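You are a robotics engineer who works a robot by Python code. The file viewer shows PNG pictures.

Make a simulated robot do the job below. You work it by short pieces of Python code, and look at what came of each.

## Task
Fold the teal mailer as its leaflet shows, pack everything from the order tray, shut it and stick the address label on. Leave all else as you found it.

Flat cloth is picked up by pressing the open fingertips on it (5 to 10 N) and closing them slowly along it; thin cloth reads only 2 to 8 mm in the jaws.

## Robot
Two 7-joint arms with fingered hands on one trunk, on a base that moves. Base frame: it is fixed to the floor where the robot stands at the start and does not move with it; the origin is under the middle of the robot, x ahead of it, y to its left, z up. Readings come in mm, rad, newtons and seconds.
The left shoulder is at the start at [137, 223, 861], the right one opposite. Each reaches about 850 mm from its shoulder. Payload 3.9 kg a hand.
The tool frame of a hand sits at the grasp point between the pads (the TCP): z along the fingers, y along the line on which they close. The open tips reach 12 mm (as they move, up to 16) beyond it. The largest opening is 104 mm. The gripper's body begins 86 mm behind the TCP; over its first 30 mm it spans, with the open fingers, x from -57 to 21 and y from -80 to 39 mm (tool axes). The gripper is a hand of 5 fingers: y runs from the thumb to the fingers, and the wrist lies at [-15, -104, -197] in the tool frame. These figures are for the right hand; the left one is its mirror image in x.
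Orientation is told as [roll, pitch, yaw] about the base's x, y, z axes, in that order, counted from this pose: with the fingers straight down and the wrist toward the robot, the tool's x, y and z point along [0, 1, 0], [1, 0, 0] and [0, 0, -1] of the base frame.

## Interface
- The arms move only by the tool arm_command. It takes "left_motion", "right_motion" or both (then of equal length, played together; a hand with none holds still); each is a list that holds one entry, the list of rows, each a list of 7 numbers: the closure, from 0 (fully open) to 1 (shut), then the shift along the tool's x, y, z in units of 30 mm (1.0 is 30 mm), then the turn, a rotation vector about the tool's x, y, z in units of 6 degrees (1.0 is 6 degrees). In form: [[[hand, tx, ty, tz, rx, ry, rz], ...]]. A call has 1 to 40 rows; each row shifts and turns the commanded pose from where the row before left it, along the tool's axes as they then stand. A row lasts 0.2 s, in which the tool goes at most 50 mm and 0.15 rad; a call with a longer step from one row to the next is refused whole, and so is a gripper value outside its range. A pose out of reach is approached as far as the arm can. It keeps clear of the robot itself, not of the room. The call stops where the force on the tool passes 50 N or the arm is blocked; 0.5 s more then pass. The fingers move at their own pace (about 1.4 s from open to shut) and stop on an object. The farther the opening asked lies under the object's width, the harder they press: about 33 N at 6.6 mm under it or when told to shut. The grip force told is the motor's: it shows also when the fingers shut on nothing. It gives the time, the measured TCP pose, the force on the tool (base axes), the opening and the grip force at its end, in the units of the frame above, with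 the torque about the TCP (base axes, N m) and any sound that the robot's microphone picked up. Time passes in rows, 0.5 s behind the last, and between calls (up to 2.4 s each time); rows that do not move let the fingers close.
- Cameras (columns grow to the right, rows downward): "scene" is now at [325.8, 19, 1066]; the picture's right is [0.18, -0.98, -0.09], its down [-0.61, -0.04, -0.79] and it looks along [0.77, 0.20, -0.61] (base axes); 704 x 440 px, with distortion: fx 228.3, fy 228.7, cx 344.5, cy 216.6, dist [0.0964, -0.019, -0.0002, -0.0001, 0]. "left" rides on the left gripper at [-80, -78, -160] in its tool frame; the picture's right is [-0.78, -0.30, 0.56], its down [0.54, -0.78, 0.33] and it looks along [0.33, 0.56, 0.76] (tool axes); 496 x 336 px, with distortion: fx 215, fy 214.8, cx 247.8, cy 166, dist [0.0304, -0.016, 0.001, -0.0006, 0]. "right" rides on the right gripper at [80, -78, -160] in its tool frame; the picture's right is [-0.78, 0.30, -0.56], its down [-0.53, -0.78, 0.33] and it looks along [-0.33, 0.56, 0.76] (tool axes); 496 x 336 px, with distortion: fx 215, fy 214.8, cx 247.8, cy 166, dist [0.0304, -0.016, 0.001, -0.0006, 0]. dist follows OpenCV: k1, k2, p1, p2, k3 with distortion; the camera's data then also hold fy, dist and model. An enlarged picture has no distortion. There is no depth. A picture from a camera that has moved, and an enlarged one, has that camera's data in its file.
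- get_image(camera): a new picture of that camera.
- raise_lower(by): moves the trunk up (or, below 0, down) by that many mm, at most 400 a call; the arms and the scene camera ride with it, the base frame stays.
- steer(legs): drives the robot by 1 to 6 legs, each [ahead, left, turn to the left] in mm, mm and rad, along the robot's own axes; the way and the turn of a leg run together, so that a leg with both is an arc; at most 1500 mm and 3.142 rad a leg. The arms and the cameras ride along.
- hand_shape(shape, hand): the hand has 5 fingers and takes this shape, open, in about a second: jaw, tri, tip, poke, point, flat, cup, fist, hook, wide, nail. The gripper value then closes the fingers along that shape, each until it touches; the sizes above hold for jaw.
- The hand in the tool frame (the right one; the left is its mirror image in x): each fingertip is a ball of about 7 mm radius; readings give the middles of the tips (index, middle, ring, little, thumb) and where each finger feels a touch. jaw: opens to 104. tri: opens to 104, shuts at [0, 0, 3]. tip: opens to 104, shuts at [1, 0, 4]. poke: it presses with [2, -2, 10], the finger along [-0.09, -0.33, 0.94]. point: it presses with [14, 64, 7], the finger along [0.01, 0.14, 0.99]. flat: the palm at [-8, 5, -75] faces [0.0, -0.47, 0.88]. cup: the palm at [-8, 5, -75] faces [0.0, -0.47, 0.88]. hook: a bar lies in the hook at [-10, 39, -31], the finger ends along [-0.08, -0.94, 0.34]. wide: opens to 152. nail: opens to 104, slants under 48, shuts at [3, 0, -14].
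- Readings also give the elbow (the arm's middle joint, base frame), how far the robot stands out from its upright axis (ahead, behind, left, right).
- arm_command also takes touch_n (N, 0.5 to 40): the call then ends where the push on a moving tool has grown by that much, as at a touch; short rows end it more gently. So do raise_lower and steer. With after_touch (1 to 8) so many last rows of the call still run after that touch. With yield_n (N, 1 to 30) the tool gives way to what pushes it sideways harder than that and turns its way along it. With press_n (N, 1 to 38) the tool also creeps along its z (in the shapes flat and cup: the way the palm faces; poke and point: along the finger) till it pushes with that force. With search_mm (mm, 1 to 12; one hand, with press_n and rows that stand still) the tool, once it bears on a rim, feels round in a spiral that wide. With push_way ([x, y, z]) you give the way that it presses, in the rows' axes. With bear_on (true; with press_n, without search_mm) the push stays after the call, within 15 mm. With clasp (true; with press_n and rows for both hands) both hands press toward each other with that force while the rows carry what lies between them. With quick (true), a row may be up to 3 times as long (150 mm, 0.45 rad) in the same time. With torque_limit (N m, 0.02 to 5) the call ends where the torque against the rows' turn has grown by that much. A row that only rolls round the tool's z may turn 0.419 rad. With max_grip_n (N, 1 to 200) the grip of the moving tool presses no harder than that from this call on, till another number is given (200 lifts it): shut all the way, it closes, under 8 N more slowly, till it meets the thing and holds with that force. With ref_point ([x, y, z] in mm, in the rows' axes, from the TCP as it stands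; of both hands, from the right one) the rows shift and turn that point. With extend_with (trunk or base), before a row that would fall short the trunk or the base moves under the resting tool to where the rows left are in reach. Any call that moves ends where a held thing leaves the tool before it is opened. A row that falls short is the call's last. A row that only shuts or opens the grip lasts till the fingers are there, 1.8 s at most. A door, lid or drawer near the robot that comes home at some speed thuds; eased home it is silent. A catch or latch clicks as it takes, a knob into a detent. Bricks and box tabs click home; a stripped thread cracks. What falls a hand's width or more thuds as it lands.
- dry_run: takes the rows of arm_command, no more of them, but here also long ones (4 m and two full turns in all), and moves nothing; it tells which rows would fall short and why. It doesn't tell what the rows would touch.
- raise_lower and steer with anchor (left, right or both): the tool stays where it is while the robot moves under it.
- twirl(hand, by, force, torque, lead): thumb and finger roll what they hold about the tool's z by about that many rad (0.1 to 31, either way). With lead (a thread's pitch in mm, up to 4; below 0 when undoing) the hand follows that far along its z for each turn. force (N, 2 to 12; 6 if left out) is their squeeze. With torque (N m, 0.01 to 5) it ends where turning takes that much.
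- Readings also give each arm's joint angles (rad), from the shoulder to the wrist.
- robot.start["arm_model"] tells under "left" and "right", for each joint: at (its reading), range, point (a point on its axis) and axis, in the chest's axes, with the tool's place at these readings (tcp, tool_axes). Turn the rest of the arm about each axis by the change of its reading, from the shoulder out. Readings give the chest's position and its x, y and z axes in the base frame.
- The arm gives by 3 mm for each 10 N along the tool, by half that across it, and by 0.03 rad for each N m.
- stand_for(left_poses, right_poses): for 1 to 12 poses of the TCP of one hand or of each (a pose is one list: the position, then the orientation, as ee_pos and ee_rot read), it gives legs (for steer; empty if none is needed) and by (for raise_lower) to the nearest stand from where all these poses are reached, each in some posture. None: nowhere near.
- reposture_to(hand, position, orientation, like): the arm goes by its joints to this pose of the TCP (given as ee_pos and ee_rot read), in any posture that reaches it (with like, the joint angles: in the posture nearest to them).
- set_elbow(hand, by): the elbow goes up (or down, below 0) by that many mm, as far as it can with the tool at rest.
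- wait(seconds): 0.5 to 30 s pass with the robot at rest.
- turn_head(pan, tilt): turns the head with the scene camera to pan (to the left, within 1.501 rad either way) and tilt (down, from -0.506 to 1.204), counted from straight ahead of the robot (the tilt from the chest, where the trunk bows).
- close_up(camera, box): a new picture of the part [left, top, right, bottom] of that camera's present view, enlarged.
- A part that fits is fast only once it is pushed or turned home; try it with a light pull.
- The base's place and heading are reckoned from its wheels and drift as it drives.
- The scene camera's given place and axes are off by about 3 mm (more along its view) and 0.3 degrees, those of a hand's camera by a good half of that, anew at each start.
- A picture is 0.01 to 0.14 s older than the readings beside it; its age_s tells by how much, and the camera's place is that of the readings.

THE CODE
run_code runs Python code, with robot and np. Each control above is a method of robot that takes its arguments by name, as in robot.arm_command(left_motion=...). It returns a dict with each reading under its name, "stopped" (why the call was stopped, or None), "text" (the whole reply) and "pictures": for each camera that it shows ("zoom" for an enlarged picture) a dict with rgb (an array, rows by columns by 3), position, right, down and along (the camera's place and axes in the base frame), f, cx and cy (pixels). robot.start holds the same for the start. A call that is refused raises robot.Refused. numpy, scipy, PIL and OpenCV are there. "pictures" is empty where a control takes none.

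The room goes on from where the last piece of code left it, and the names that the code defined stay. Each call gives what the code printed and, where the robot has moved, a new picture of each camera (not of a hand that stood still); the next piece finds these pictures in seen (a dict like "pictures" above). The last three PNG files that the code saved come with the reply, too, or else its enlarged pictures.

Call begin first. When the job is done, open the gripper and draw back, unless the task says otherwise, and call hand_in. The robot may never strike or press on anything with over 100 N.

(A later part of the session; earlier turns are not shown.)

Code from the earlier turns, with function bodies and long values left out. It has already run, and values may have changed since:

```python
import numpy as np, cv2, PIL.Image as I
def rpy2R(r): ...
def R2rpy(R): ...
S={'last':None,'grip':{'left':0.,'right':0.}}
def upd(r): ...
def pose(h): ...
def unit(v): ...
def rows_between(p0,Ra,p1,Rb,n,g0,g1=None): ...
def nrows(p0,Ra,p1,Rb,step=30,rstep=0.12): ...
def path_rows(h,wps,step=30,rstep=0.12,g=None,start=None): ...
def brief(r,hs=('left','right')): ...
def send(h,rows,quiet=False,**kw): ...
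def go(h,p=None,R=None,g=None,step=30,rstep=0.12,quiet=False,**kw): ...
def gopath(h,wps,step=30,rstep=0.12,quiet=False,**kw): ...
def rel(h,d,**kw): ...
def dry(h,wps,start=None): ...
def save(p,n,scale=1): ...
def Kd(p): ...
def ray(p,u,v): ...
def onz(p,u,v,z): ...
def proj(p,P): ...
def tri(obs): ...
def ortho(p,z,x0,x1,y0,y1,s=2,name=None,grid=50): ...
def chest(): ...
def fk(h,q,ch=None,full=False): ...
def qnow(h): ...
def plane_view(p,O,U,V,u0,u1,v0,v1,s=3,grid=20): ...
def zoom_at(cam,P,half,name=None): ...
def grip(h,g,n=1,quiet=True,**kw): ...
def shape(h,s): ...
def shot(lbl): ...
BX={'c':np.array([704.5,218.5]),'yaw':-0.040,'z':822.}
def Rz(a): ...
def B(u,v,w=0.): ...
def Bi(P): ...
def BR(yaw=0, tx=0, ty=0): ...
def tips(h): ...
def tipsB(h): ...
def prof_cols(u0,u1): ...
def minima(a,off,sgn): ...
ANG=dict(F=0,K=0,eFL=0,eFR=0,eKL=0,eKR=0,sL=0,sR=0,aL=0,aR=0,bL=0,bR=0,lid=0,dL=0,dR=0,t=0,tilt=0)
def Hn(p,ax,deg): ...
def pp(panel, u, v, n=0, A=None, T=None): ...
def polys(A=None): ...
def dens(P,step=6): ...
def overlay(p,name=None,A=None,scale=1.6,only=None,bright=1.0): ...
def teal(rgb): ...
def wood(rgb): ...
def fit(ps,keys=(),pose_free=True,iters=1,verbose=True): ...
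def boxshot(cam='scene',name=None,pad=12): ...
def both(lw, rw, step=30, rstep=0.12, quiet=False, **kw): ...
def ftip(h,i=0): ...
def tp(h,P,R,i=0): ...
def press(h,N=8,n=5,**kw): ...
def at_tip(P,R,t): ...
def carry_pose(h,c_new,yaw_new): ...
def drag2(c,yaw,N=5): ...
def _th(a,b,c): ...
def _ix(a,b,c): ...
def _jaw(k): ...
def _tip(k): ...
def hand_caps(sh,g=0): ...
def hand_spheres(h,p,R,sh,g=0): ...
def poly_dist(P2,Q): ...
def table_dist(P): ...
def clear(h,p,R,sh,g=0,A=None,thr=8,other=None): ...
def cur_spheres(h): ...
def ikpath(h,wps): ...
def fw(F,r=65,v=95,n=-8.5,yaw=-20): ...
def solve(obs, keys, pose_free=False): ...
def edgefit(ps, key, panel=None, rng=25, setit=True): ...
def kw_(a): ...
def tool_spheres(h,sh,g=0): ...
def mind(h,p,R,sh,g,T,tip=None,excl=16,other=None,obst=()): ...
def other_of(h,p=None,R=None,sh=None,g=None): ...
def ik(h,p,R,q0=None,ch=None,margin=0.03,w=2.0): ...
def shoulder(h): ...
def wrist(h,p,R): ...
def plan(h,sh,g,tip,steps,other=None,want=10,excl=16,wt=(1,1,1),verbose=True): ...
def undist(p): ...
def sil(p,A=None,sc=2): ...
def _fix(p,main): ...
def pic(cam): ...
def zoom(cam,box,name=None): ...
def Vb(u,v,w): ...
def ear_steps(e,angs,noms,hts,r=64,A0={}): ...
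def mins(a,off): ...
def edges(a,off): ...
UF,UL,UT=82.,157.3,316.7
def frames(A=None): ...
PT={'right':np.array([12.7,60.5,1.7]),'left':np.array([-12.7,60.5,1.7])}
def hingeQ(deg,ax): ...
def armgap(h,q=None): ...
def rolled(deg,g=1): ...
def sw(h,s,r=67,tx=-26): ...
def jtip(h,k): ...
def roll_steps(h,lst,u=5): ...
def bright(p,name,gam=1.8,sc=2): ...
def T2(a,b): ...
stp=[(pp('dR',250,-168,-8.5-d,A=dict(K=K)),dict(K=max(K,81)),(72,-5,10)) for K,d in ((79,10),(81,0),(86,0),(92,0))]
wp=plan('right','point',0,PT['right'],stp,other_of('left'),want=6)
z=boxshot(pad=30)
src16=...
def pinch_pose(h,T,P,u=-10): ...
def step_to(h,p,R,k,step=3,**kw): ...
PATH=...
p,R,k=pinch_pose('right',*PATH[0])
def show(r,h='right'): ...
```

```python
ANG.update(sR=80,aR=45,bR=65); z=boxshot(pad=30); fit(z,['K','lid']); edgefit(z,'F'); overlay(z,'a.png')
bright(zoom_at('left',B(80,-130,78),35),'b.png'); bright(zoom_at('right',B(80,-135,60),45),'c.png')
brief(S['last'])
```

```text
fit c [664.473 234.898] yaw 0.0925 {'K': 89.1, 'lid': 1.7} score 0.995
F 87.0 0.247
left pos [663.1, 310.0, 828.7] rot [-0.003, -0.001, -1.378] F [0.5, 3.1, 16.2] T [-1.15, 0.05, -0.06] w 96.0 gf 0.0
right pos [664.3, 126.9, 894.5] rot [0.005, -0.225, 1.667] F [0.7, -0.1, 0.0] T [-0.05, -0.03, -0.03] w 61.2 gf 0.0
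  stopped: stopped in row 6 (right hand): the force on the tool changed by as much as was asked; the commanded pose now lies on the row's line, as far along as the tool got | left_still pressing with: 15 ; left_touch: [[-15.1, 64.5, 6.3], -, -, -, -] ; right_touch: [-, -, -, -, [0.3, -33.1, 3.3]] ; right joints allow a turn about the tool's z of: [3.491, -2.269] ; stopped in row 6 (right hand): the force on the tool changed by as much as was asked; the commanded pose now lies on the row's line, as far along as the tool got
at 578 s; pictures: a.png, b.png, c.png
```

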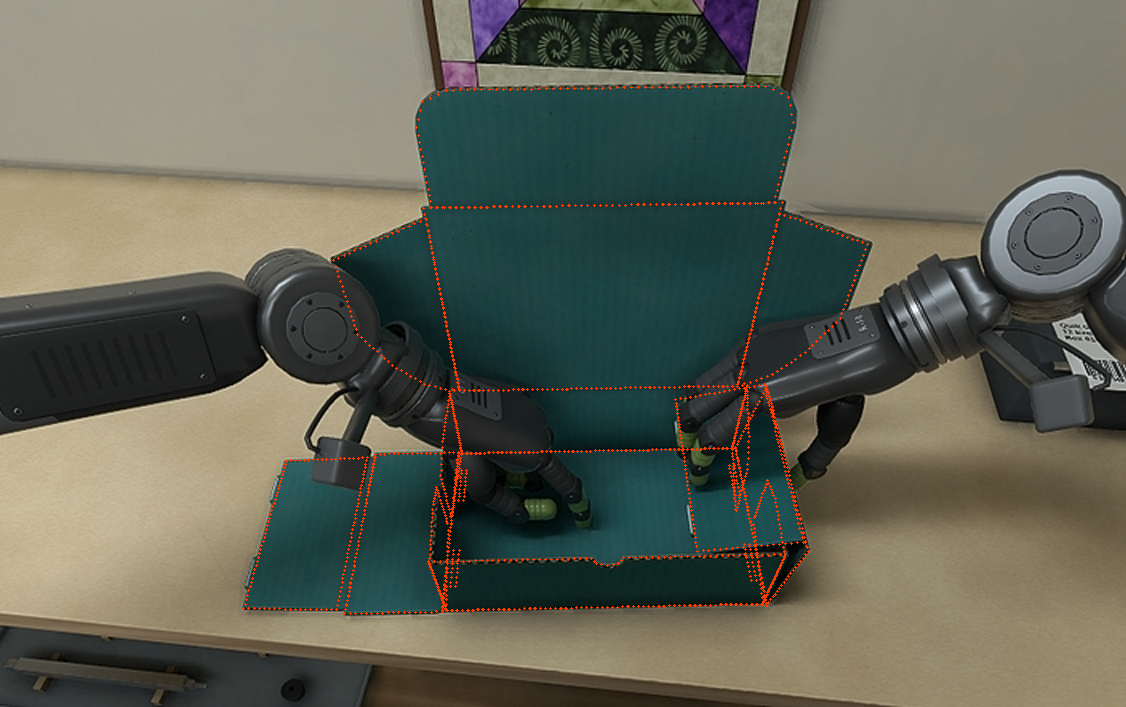

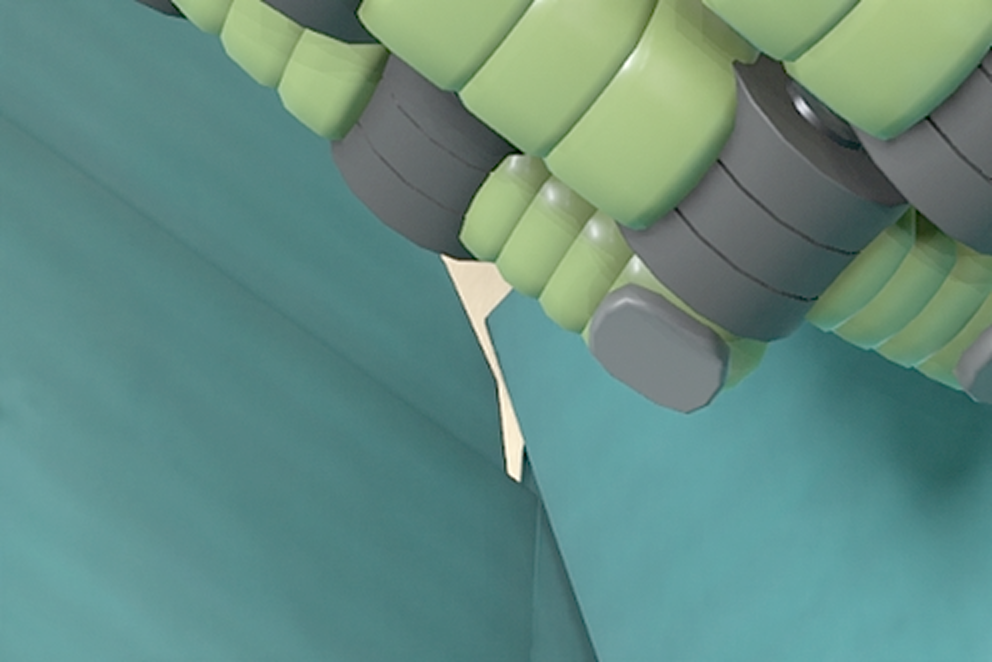

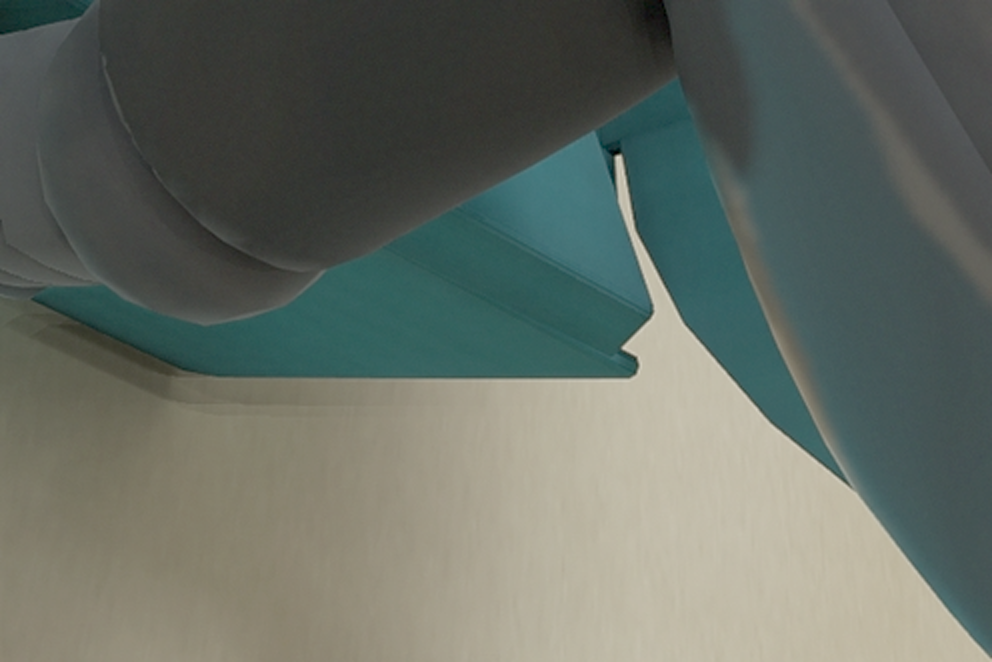

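```python
p,R,k=pinch_pose('right',*PATH[0])
r=step_to('right',p,R,k,step=6,quiet=True); go('right',p+Vb(-15,-15,60),quiet=True); shape('right','point')
ANG.update(sR=70,aR=43,bR=63)
stp=[(pp('lid',270,-75,8.5+d,A=dict(K=K)),dict(K=min(K,89)),(45,-15,0)) for K,d in ((89,14),(89,0),(85,0))]
wp=plan('right','point',0,PT['right'],stp,other_of('left'),want=8)
gopath('right',[(wp[0][0]+Vb(-25,-15,0),wp[0][1])],step=15,quiet=True)
r=gopath('right',wp,step=2,touch_n=3)
gopath('right',[(wp[0][0]+Vb(-20,-20,0),wp[0][1])],step=8,quiet=True)
z=boxshot(pad=30); fit(z,['K','lid']); edgefit(z,'F'); overlay(z,'a.png'); bright(zoom_at('left',B(80,-130,78),35),'b.png')
```

```text
[ 59. -75. 187.] [ 45. -15.   0.] 8.4 dR ik 0.0 0.0 [ 1.5  0.9 -1.2  1.9  1.4 -1.   0.1]
[ 73. -75. 187.] [ 38. -18.  -5.] 7.9 dR ik 0.0 0.0 [ 1.5  0.9 -1.2  2.   1.1 -1.   0.4]
[ 87. -75. 187.] [ 40. -18.  -4.] 8.0 dR ik 0.0 0.0 [ 1.5  0.9 -1.2  2.   1.2 -1.   0.3]
right pos [724.8, 117.0, 994.7] rot [-0.077, -0.311, 0.78] F [0.3, 0.2, 0.7] T [-0.01, 0.0, -0.03] w 0.0 gf 0.1
  stopped: None | left_still pressing with: 15 ; left_touch: [[-16.7, 67.9, 5.2], -, -, -, -] ; right joints allow a turn about the tool's z of: [2.618, -3.142]
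fit c [665.139 234.361] yaw 0.0983 {'K': 84.5, 'lid': -0.6} score 0.994
F 86.5 0.244
at 592 s; pictures: scene, right, left, a.png, b.png
```

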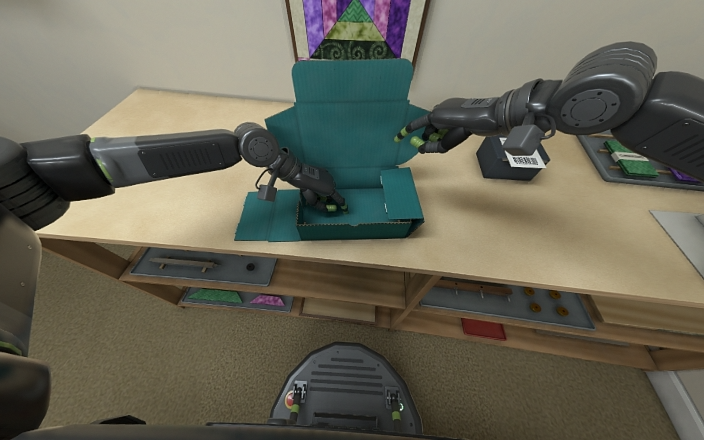

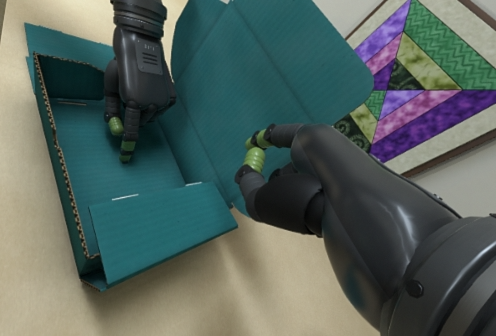

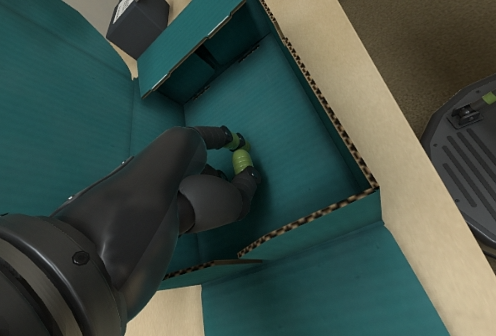

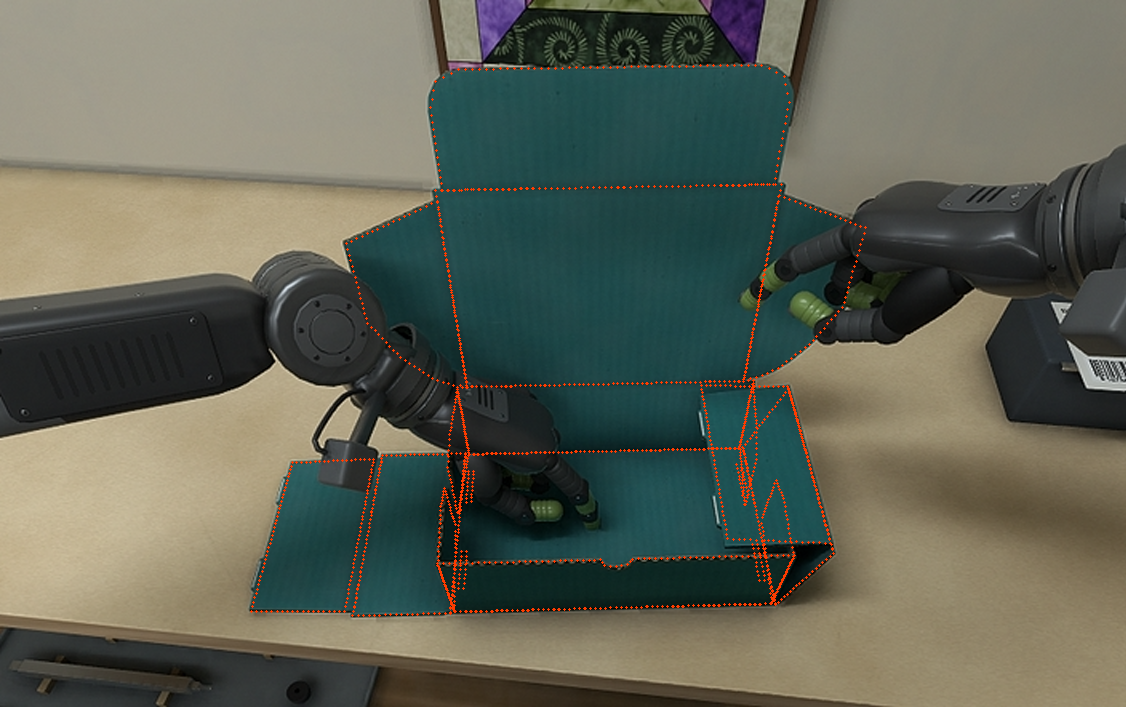

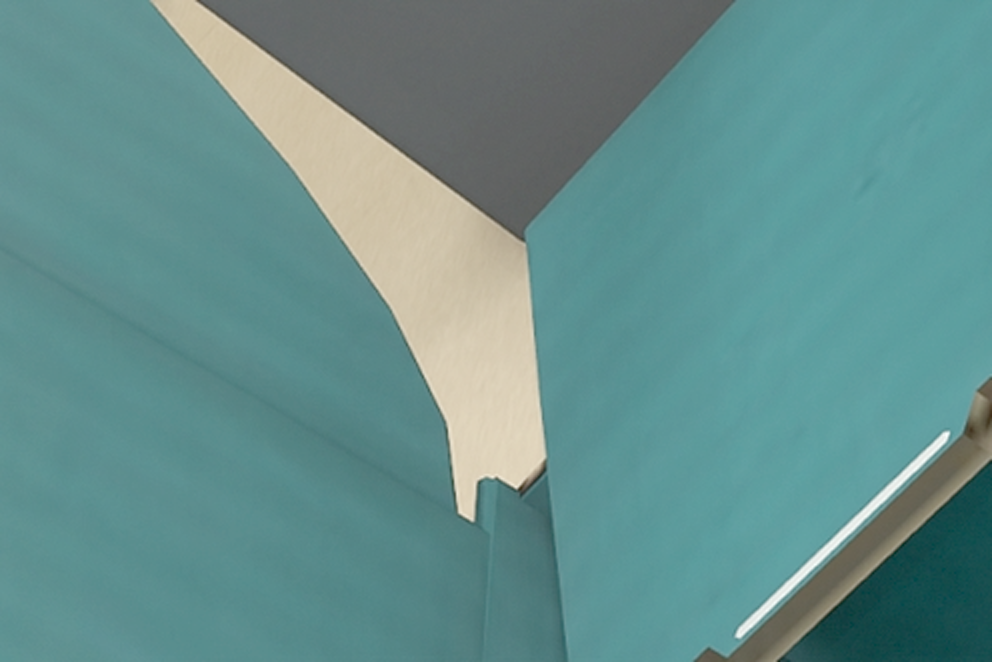

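```python
go('right',pose('right')[0]+Vb(-20,-50,0),quiet=True); shape('right','jaw')
p,R,k=pinch_pose('right',*PATH[0])
gopath('right',[(p+Vb(0,-15,45),R,k),(p,R,k)],step=12,touch_n=4,quiet=True)
for T,P in [((153,62),(78,92)),((147,62),(73,88)),((143,62),(69,85)),((139,62),(66,82)),((135,62),(63,78))]:
    r=step_to('right',*pinch_pose('right',T,P),step=2,touch_n=5,quiet=True); show(r)
    if r['stopped']: break
z=boxshot(pad=30); fit(z,['K','lid']); edgefit(z,'F')
bright(zoom_at('scene',B(-60,-115,55),60),'b.png'); bright(zoom_at('left',B(0,-120,40),90),'c.png')
```

```text
F [ 0.2 -0.9 -0.4] w 66.6 gf 0.1 mid [  0.2 -77.8  90.4] thumb [ -10.5 -153.7   61.6] [] None []
F [-0.9 -1.  -0.3] w 67.1 gf 0.0 mid [  1.3 -73.1  86.6] thumb [  -9.6 -149.9   61.9] [] None []
F [-0.6 -0.1  0. ] w 66.3 gf 0.1 mid [  0.3 -69.1  86.3] thumb [ -10.3 -146.7   64.4] [4] None []
F [-0.9 -0.7 -0.2] w 65.7 gf 0.0 mid [  2.5 -64.3  77.6] thumb [  -8.6 -142.4   57. ] [4] None []
F [ 0.  -0.6 -0.2] w 62.5 gf 0.0 mid [  1.9 -67.   77.9] thumb [  -9.1 -143.3   59. ] [4] stopped in row 2 (right hand): the force on the tool changed by as much as was asked; the commanded pose now lies on the row's line, as far along as the tool got []
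fit c [664.584 235.444] yaw 0.0924 {'K': 85.8, 'lid': -2.5} score 0.983
F 86.5 0.247
at 606 s; pictures: scene, right, b.png, c.png
```

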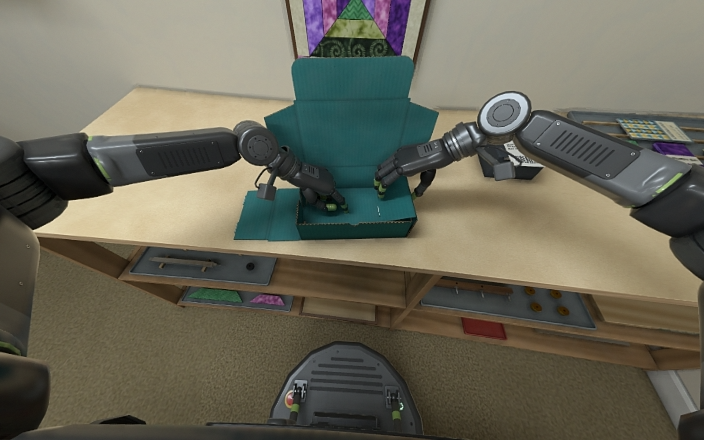

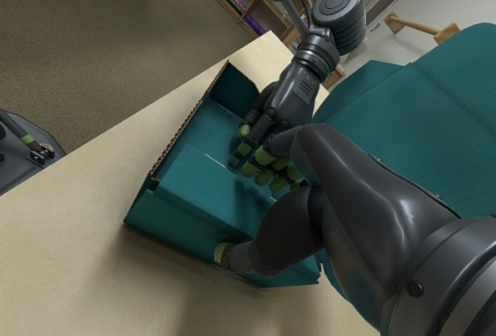

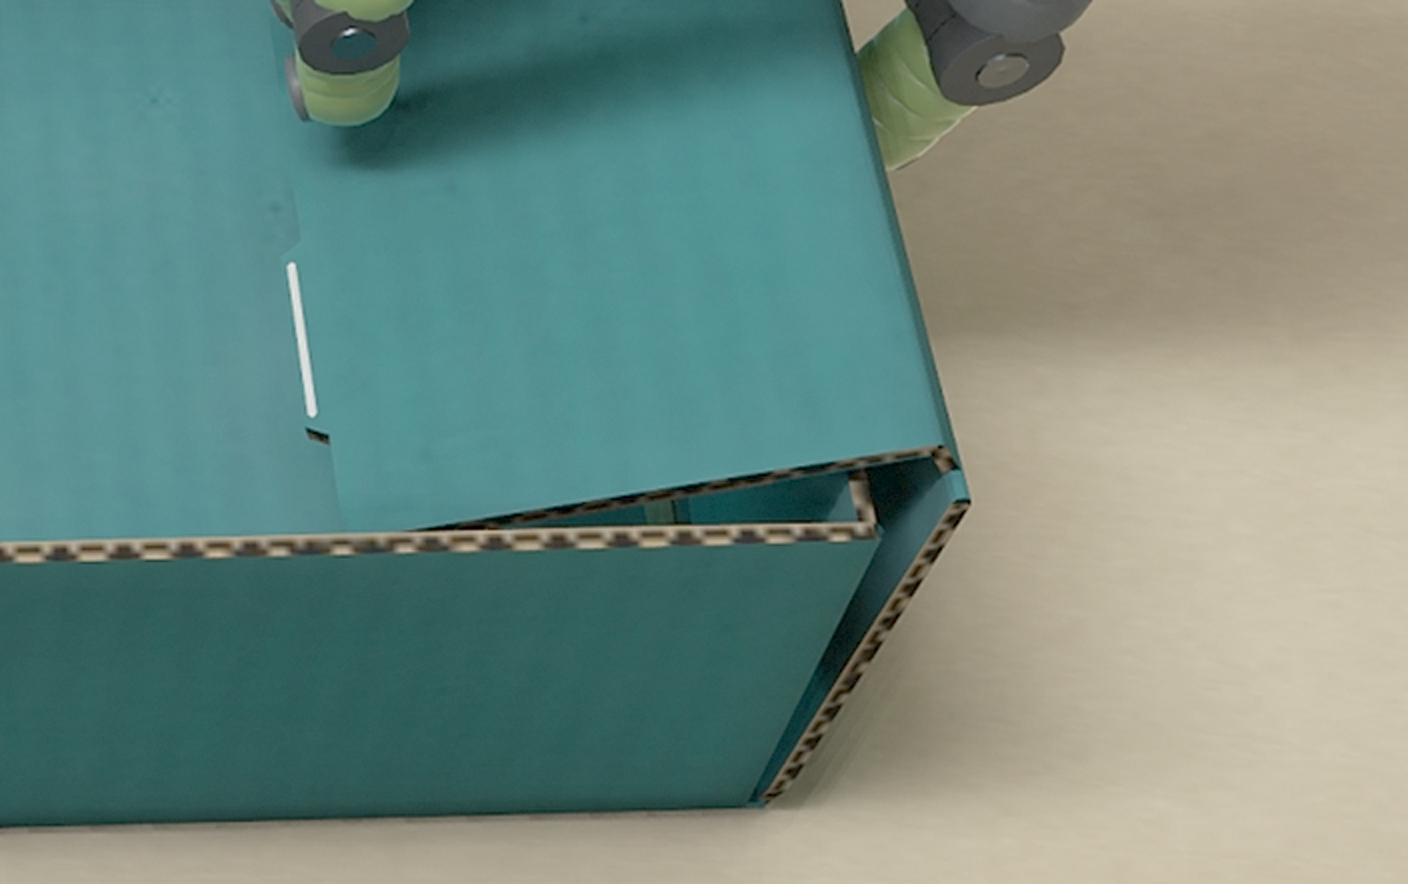

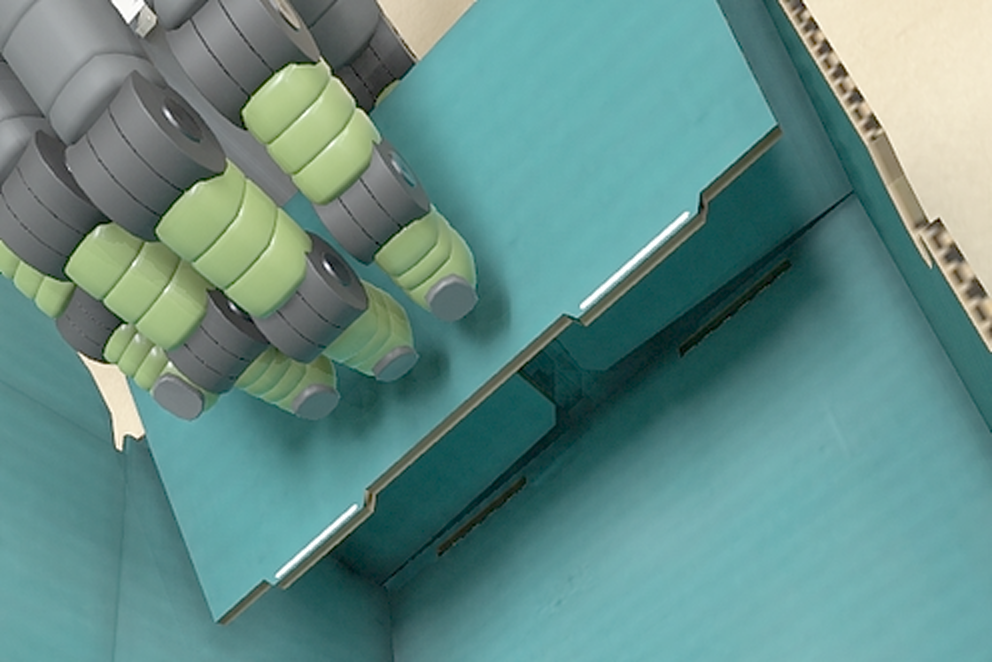

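```python
print(S['grip'])
S['grip']['right']=1-62.5/104
for i in range(5):
    r=send('right',rows_between(*pose('right'),pose('right')[0]+Vb(0,1.8,0),pose('right')[1],3,S['grip']['right'])+[[S['grip']['right'],0,0,0,0,0,0]]*3,quiet=True,touch_n=7); show(r); print('   mean',r.get('right_mean force'))
    if r['stopped']: break
z=boxshot(pad=30); fit(z,['K','lid']); edgefit(z,'F')
bright(zoom_at('scene',B(-60,-115,55),60),'b.png'); bright(zoom_at('left',B(0,-120,40),90),'c.png')
```

```text
{'left': 0.0, 'right': 0.42541965713131635}
F [-0.7 -0.5 -1.4] w 61.9 gf 0.0 mid [  3.3 -64.   76.6] thumb [  -6.9 -139.4   58.8] [4] None []
   mean [-0.25, -0.86, -0.52]
F [-0.5 -0.1  0. ] w 62.4 gf 0.0 mid [  2.8 -63.   77.2] thumb [  -7.4 -138.4   59.6] [4] None []
   mean [0.54, -1.1, -0.2]
F [ 0.2 -0.8 -0.5] w 62.5 gf 0.0 mid [  3.3 -61.2  78.4] thumb [  -6.8 -137.5   59.8] [4] None []
   mean [0.17, -0.81, -0.06]
F [-1.3 -2.9 -0.3] w 62.8 gf 0.0 mid [  1.7 -58.6  79.5] thumb [  -8.3 -134.8   60.9] [4] None []
   mean [-0.21, -1.97, -0.52]
F [-0.9 -4.5  0.5] w 62.7 gf 0.0 mid [  1.6 -58.1  79.4] thumb [  -8.6 -134.3   61. ] [4] None []
   mean [0.37, -3.77, -0.03]
fit c [664.369 236.095] yaw 0.0905 {'K': 86.1, 'lid': -2.9} score 0.976
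F 86.5 0.239
at 614 s; pictures: scene, right, b.png, c.png
```

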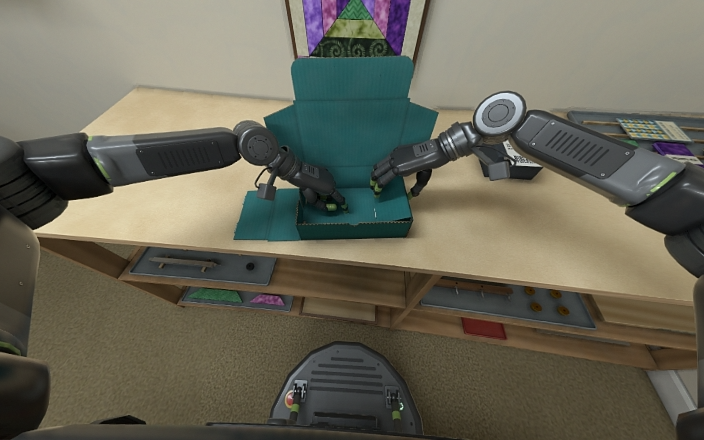

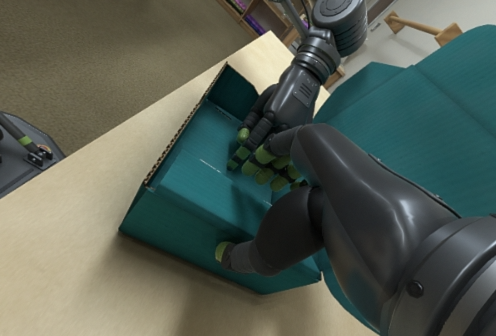

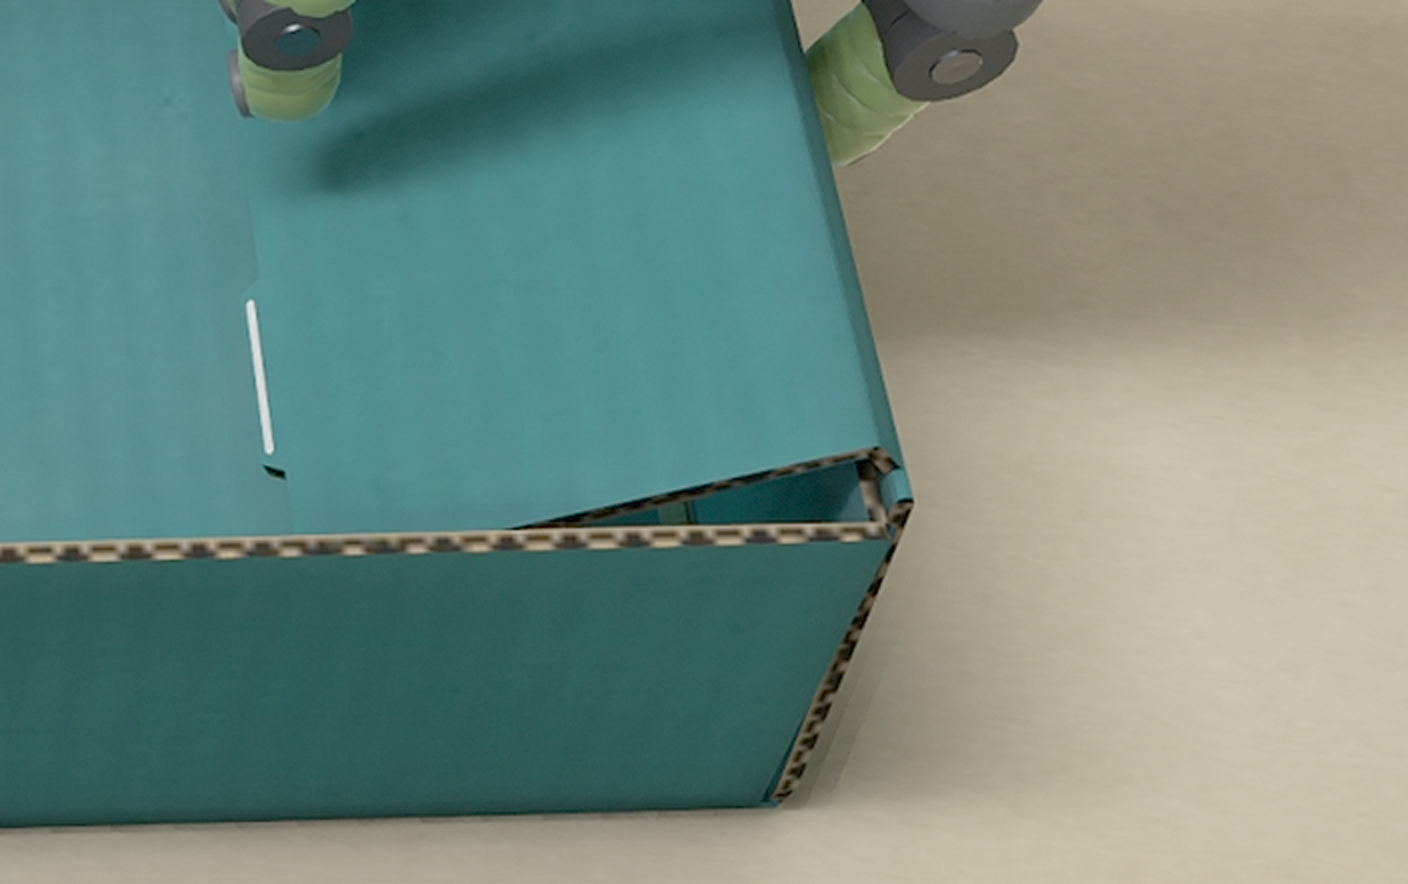

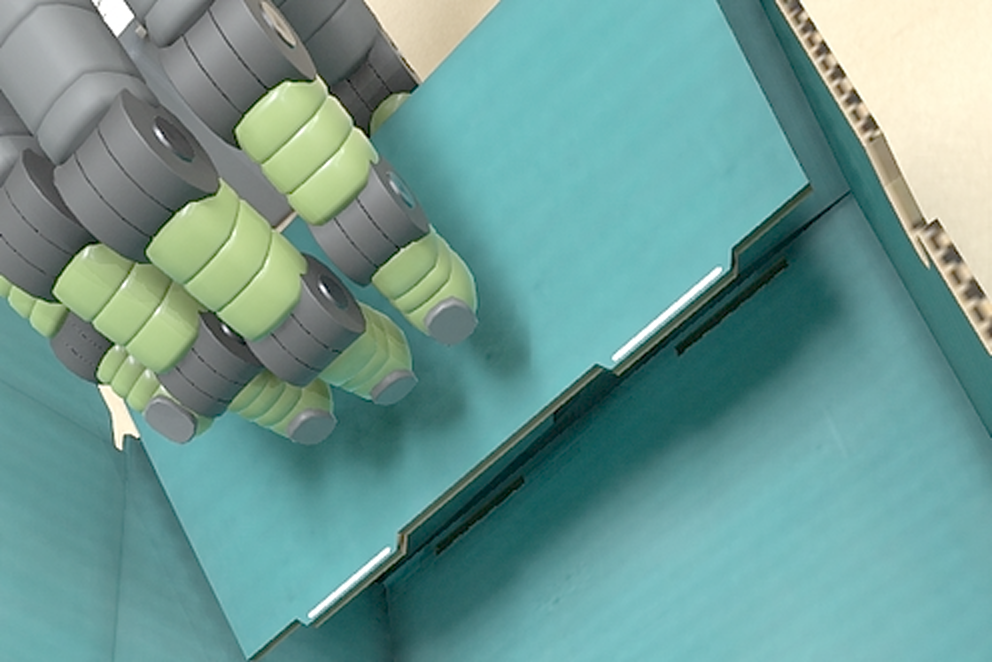

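```python
src17=r'''
def pinch_sched(h,w,Tv=135.3):
    from scipy.optimize import brentq
    d=w+14; Tz=np.interp(w,[9,30,50,63],[32,46,58,61]); r=np.interp(w,[9,30,50,63],[50,52,57,62])
    def P(th):
        a=np.radians(th/2); b=np.array([127-7*np.sin(a),74.6+7*np.cos(a)]); t=np.radians(th-90)
        return b+r*np.array([-np.cos(t),-np.sin(t)])+8.3*np.array([-np.sin(t),np.cos(t)])
    f=lambda th:np.hypot(*(P(th)-[Tv,Tz]))-d
    th=brentq(f,100,186) if f(100)*f(186)<0 else (100 if f(100)<0 else 186)
    Pp=P(th); Pp=np.array([Tv,Tz])+unit(Pp-[Tv,Tz])*d
    p,R,k=pinch_pose(h,(Tv,Tz),Pp); return p,R,1-w/104,th
def pinch_step(h,w,Tv=135.3,**kw):
    p,R,k,th=pinch_sched(h,w,Tv); p0,R0_=pose(h); k0=S['grip'][h]
    rows=rows_between(p0,R0_,p,R,nrows(p0,R0_,p,R,2.5,0.05),k0)+[[k,0,0,0,0,0,0]]*3
    r=send(h,rows,quiet=True,**kw); print('w',w,'th',round(th),end=' '); show(r,h); return r
def show(r,h='right'):
    t=tipsB(h); print('F',np.round(Rz(-BX['yaw'])@r[h+'_contact_force'],1),'w',r[h+'_width'],'gf',r[h+'_grasp_force'],'mid',np.round(t[1],1),'thumb',np.round(t[4],1),[i for i,x in enumerate(r.get(h+'_touch') or []) if x],(r['stopped'] or '')[:60],[l for l in r['text'].split('\n') if 'sound' in l or 'click' in l or 'hear' in l])
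'''
open('lib.py','a').write(src17); exec(src17)
for w in (57,51,45,39,33):
    r=pinch_step('right',w,touch_n=14)
    if r['stopped']: break
bright(zoom_at('scene',B(-60,-115,55),60),'b.png'); bright(zoom_at('left',B(0,-120,40),90),'c.png')
```

```text
w 57 th 118 F [-0.4 -3.2  0.1] w 40.8 gf 1.7 mid [  3.3 -72.3  54.9] thumb [  -7.6 -131.2   58.1] [4]  []
w 51 th 130 F [-0.1 -0.7  0.7] w 52.7 gf 0.0 mid [  2.3 -69.9  46.3] thumb [  -8.9 -136.8   56.7] [1, 4]  []
w 45 th 140 F [ 0.5 -1.6  2.1] w 35.2 gf 1.5 mid [ -1.3 -82.3  42.1] thumb [ -12.1 -130.5   56.3] [1, 4]  []
w 39 th 149 F [0.3 0.6 0.5] w 38.5 gf 0.2 mid [  0.9 -84.2  33.3] thumb [ -10.4 -136.1   51.3] [1]  []
w 33 th 156 F [-0.3 -0.8  0.3] w 29.2 gf 1.3 mid [  1.8 -93.   31.2] thumb [  -8.8 -131.5   47.3] [0, 2, 4]  []
at 626 s; pictures: scene, right, b.png, c.png
```

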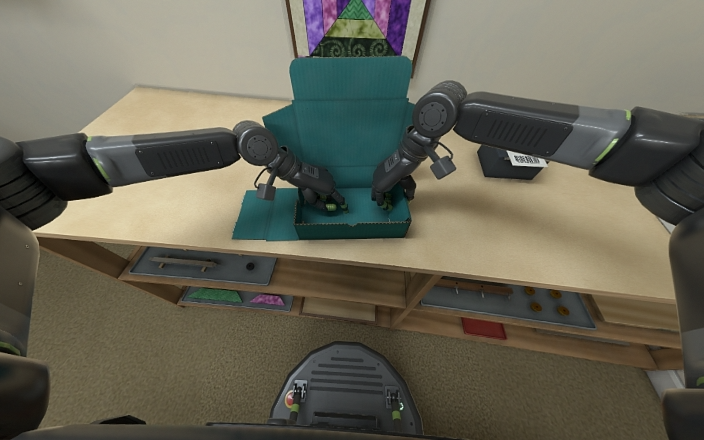

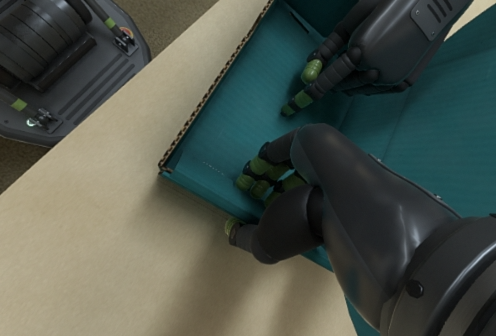

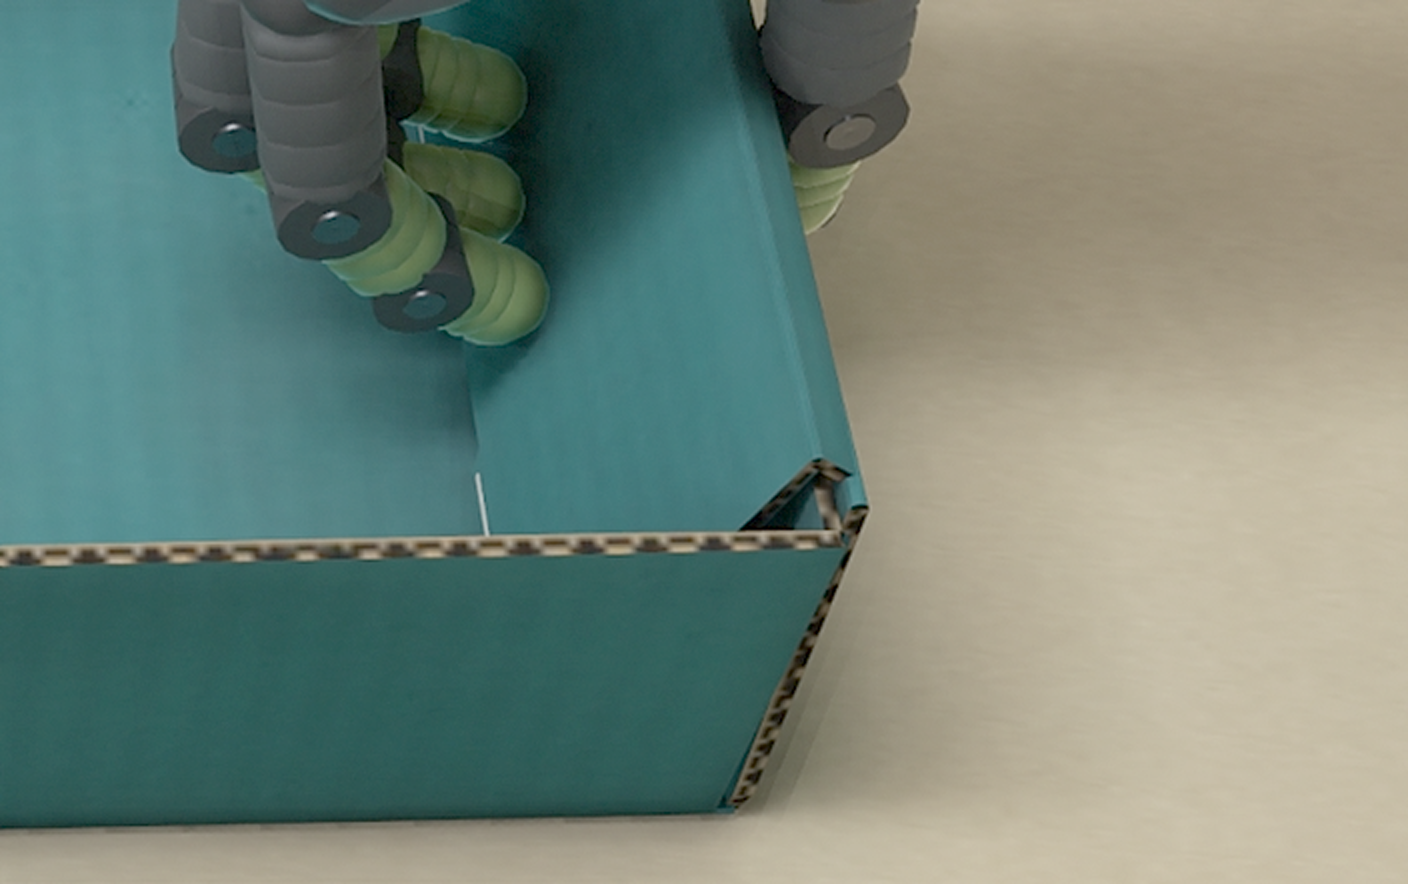

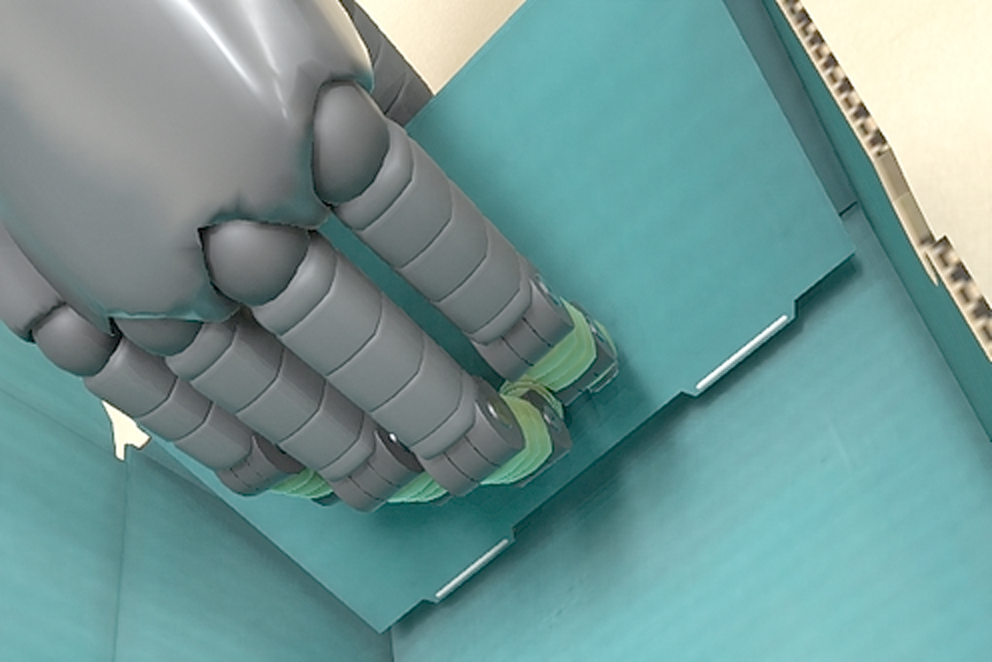

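```python
ANG.update(sR=90,aR=70,bR=86,lid=0); z=boxshot(pad=30); fit(z,['K'])
for w in (25,19,13,7):
    r=pinch_step('right',w,touch_n=16)
    if r['stopped']: break
print(r['text'])
bright(zoom_at('scene',B(-60,-115,55),60),'b.png'); bright(zoom_at('left',B(0,-120,30),90),'c.png')
```

```text
fit c [664.553 239.59 ] yaw 0.091 {'K': 83.9} score 0.995
w 25 th 166 F [-0.2 -6.6  3.6] w 20.6 gf 3.3 mid [   0.9 -104.7   28.6] thumb [  -9.6 -134.7   42.1] [0, 4]  []
w 19 th 172 F [-1.1 -6.5  1.5] w 19.3 gf 2.8 mid [   2.9 -107.3   24.5] thumb [ -10.4 -135.2   37.7] [0, 2, 4]  []
w 13 th 178 F [ 1.3 -7.1  2.8] w 14.3 gf 7.8 mid [   1.9 -111.    23.8] thumb [  -9.5 -134.5   34.7] [0, 4]  []
w 7 th 185 F [ 2.2 -5.5  3.3] w 12.2 gf 28.4 mid [   0.7 -114.    26.7] thumb [  -9.9 -133.5   36. ] [0, 1, 2, 4]  []
clock: 633.8
left_ee_pos: [662.3, 312.1, 827.7]
left_ee_rot: [-0.002, 0.004, -1.382]
left_contact_force: [-0.5, 5.0, 15.3]
left_mean force: [-0.69, 4.99, 15.71]
left_still pressing with: 15
left_ft_torque: [-1.02, 0.03, -0.02]
left_width: 0.0
left_grasp_force: 0.0
left_shape: point
left_fingertips: [[-14.0, 63.0, 0.1], [9.9, -7.6, -57.0], [25.4, -10.2, -62.9], [37.0, -9.7, -67.2], [-18.3, 31.2, -27.2]]
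left_touch: [[-16.3, 66.3, 4.9], -, -, -, -]
left_joint angles: [1.599, 0.73, -1.71, 1.719, 1.813, -0.817, -0.553]
left_elbow: [476.3, 652.9, 1081.1]
right_ee_pos: [665.8, 115.4, 855.6]
right_ee_rot: [0.006, 0.388, 1.67]
right_contact_force: [2.7, -5.3, 3.3]
right_mean force: [2.09, -5.9, 3.51]
right_ft_torque: [0.69, 0.19, 0.11]
right_width: 12.2
right_grasp_force: 28.4
right_shape: jaw
right_fingertips: [[4.7, 9.9, 3.0], [-10.8, 11.6, 2.7], [-28.6, 9.3, -1.5], [-41.8, 12.7, -11.9], [-0.1, -9.9, 1.4]]
right_touch: [[4.6, 6.1, 4.6], [-13.4, 7.9, 7.4], [-28.3, 5.4, 2.1], -, [0.6, -6.2, -1.1]]
right_joint angles: [1.677, 0.579, -1.658, 1.63, 1.723, -1.279, -0.625]
right_elbow: [520.5, -160.7, 1099.6]
right joints allow a turn about the tool's z of: [3.491, -2.443]
trunk travel left (down, up): [-223.0, 168.0]
robot x, y, heading: [189.2, 218.1, 0.022]
stands out: [544.0, 406.0, 497.0, 454.0]
chest position: [189.5, 219.0, 1106.3]
chest axes: [[0.9945, 0.0216, -0.1029], [-0.0217, 0.9998, 0.0002], [0.1028, 0.0021, 0.9947]]
head pan, tilt: [0.051, 0.848]
at 634 s; pictures: scene, right, b.png, c.png
```

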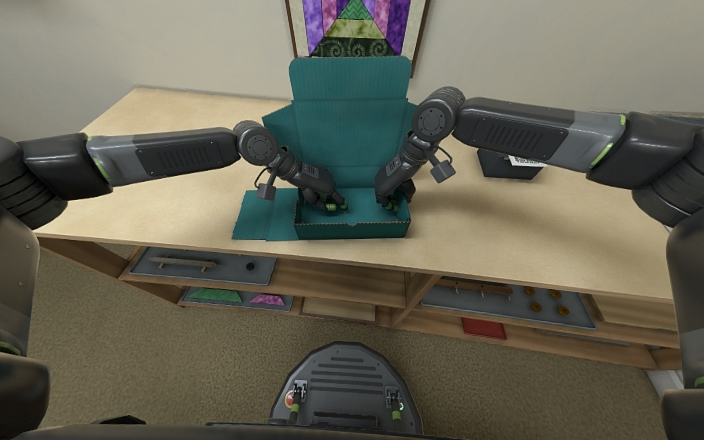

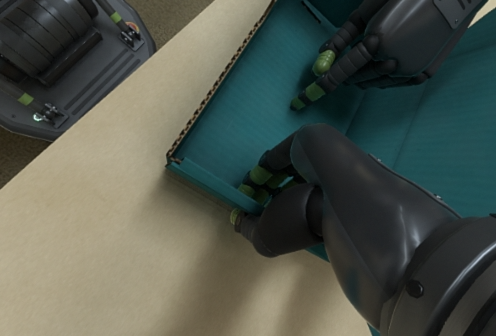

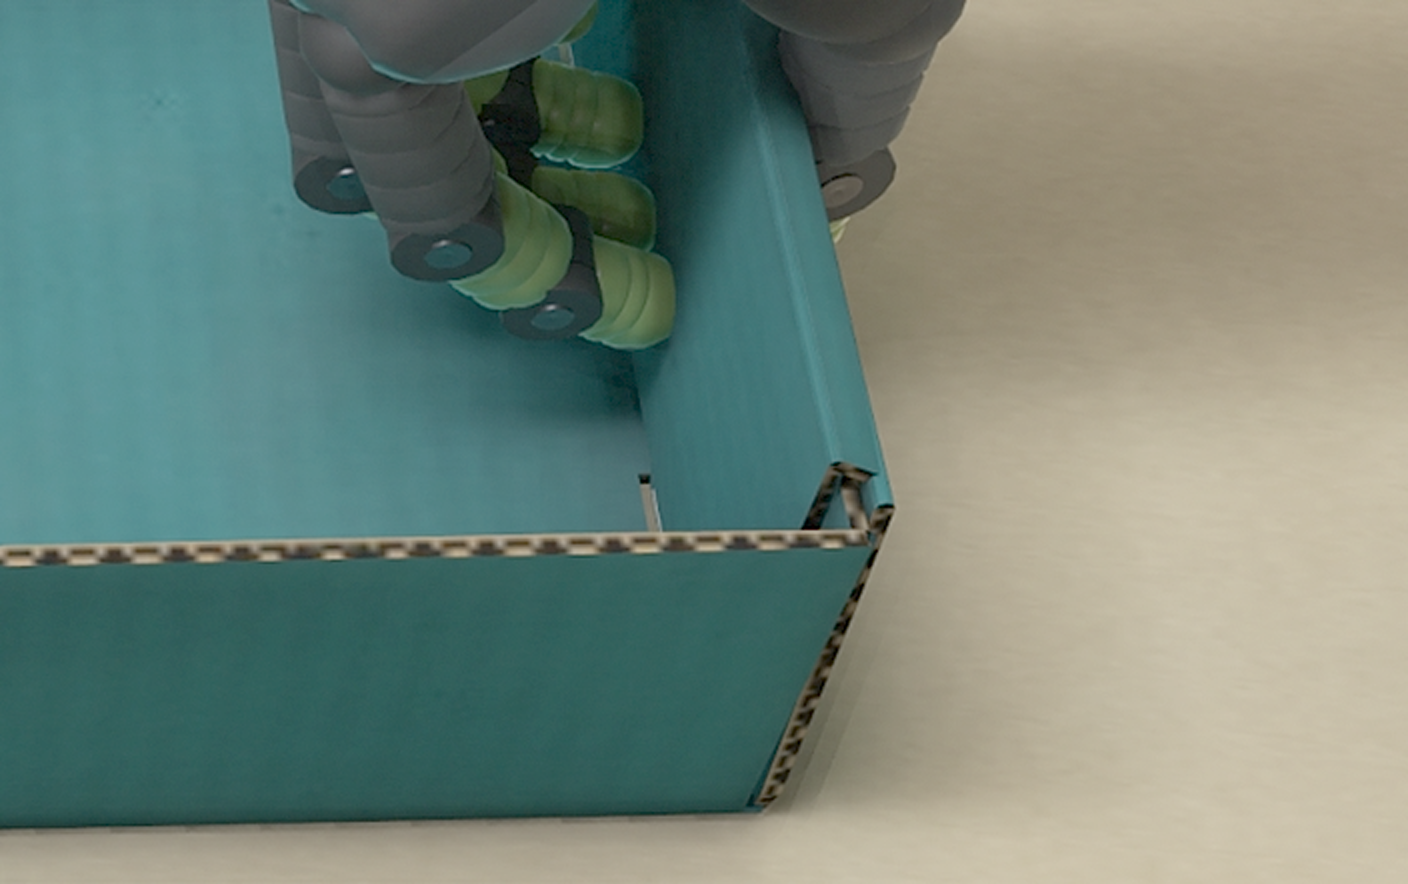

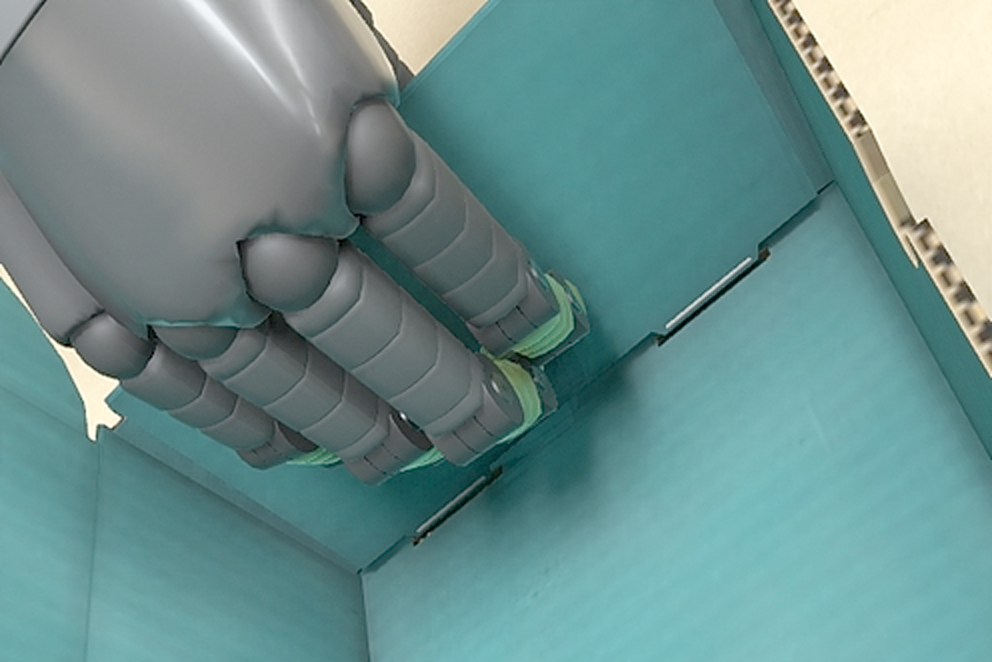

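```python
bright(zoom_at('left',B(-45,-120,2),30),'a.png'); bright(zoom_at('left',B(45,-120,2),30),'b.png'); bright(zoom_at('right',B(-80,-123,74),16),'c.png')
```

```text
at 634 s; pictures: a.png, b.png, c.png
```

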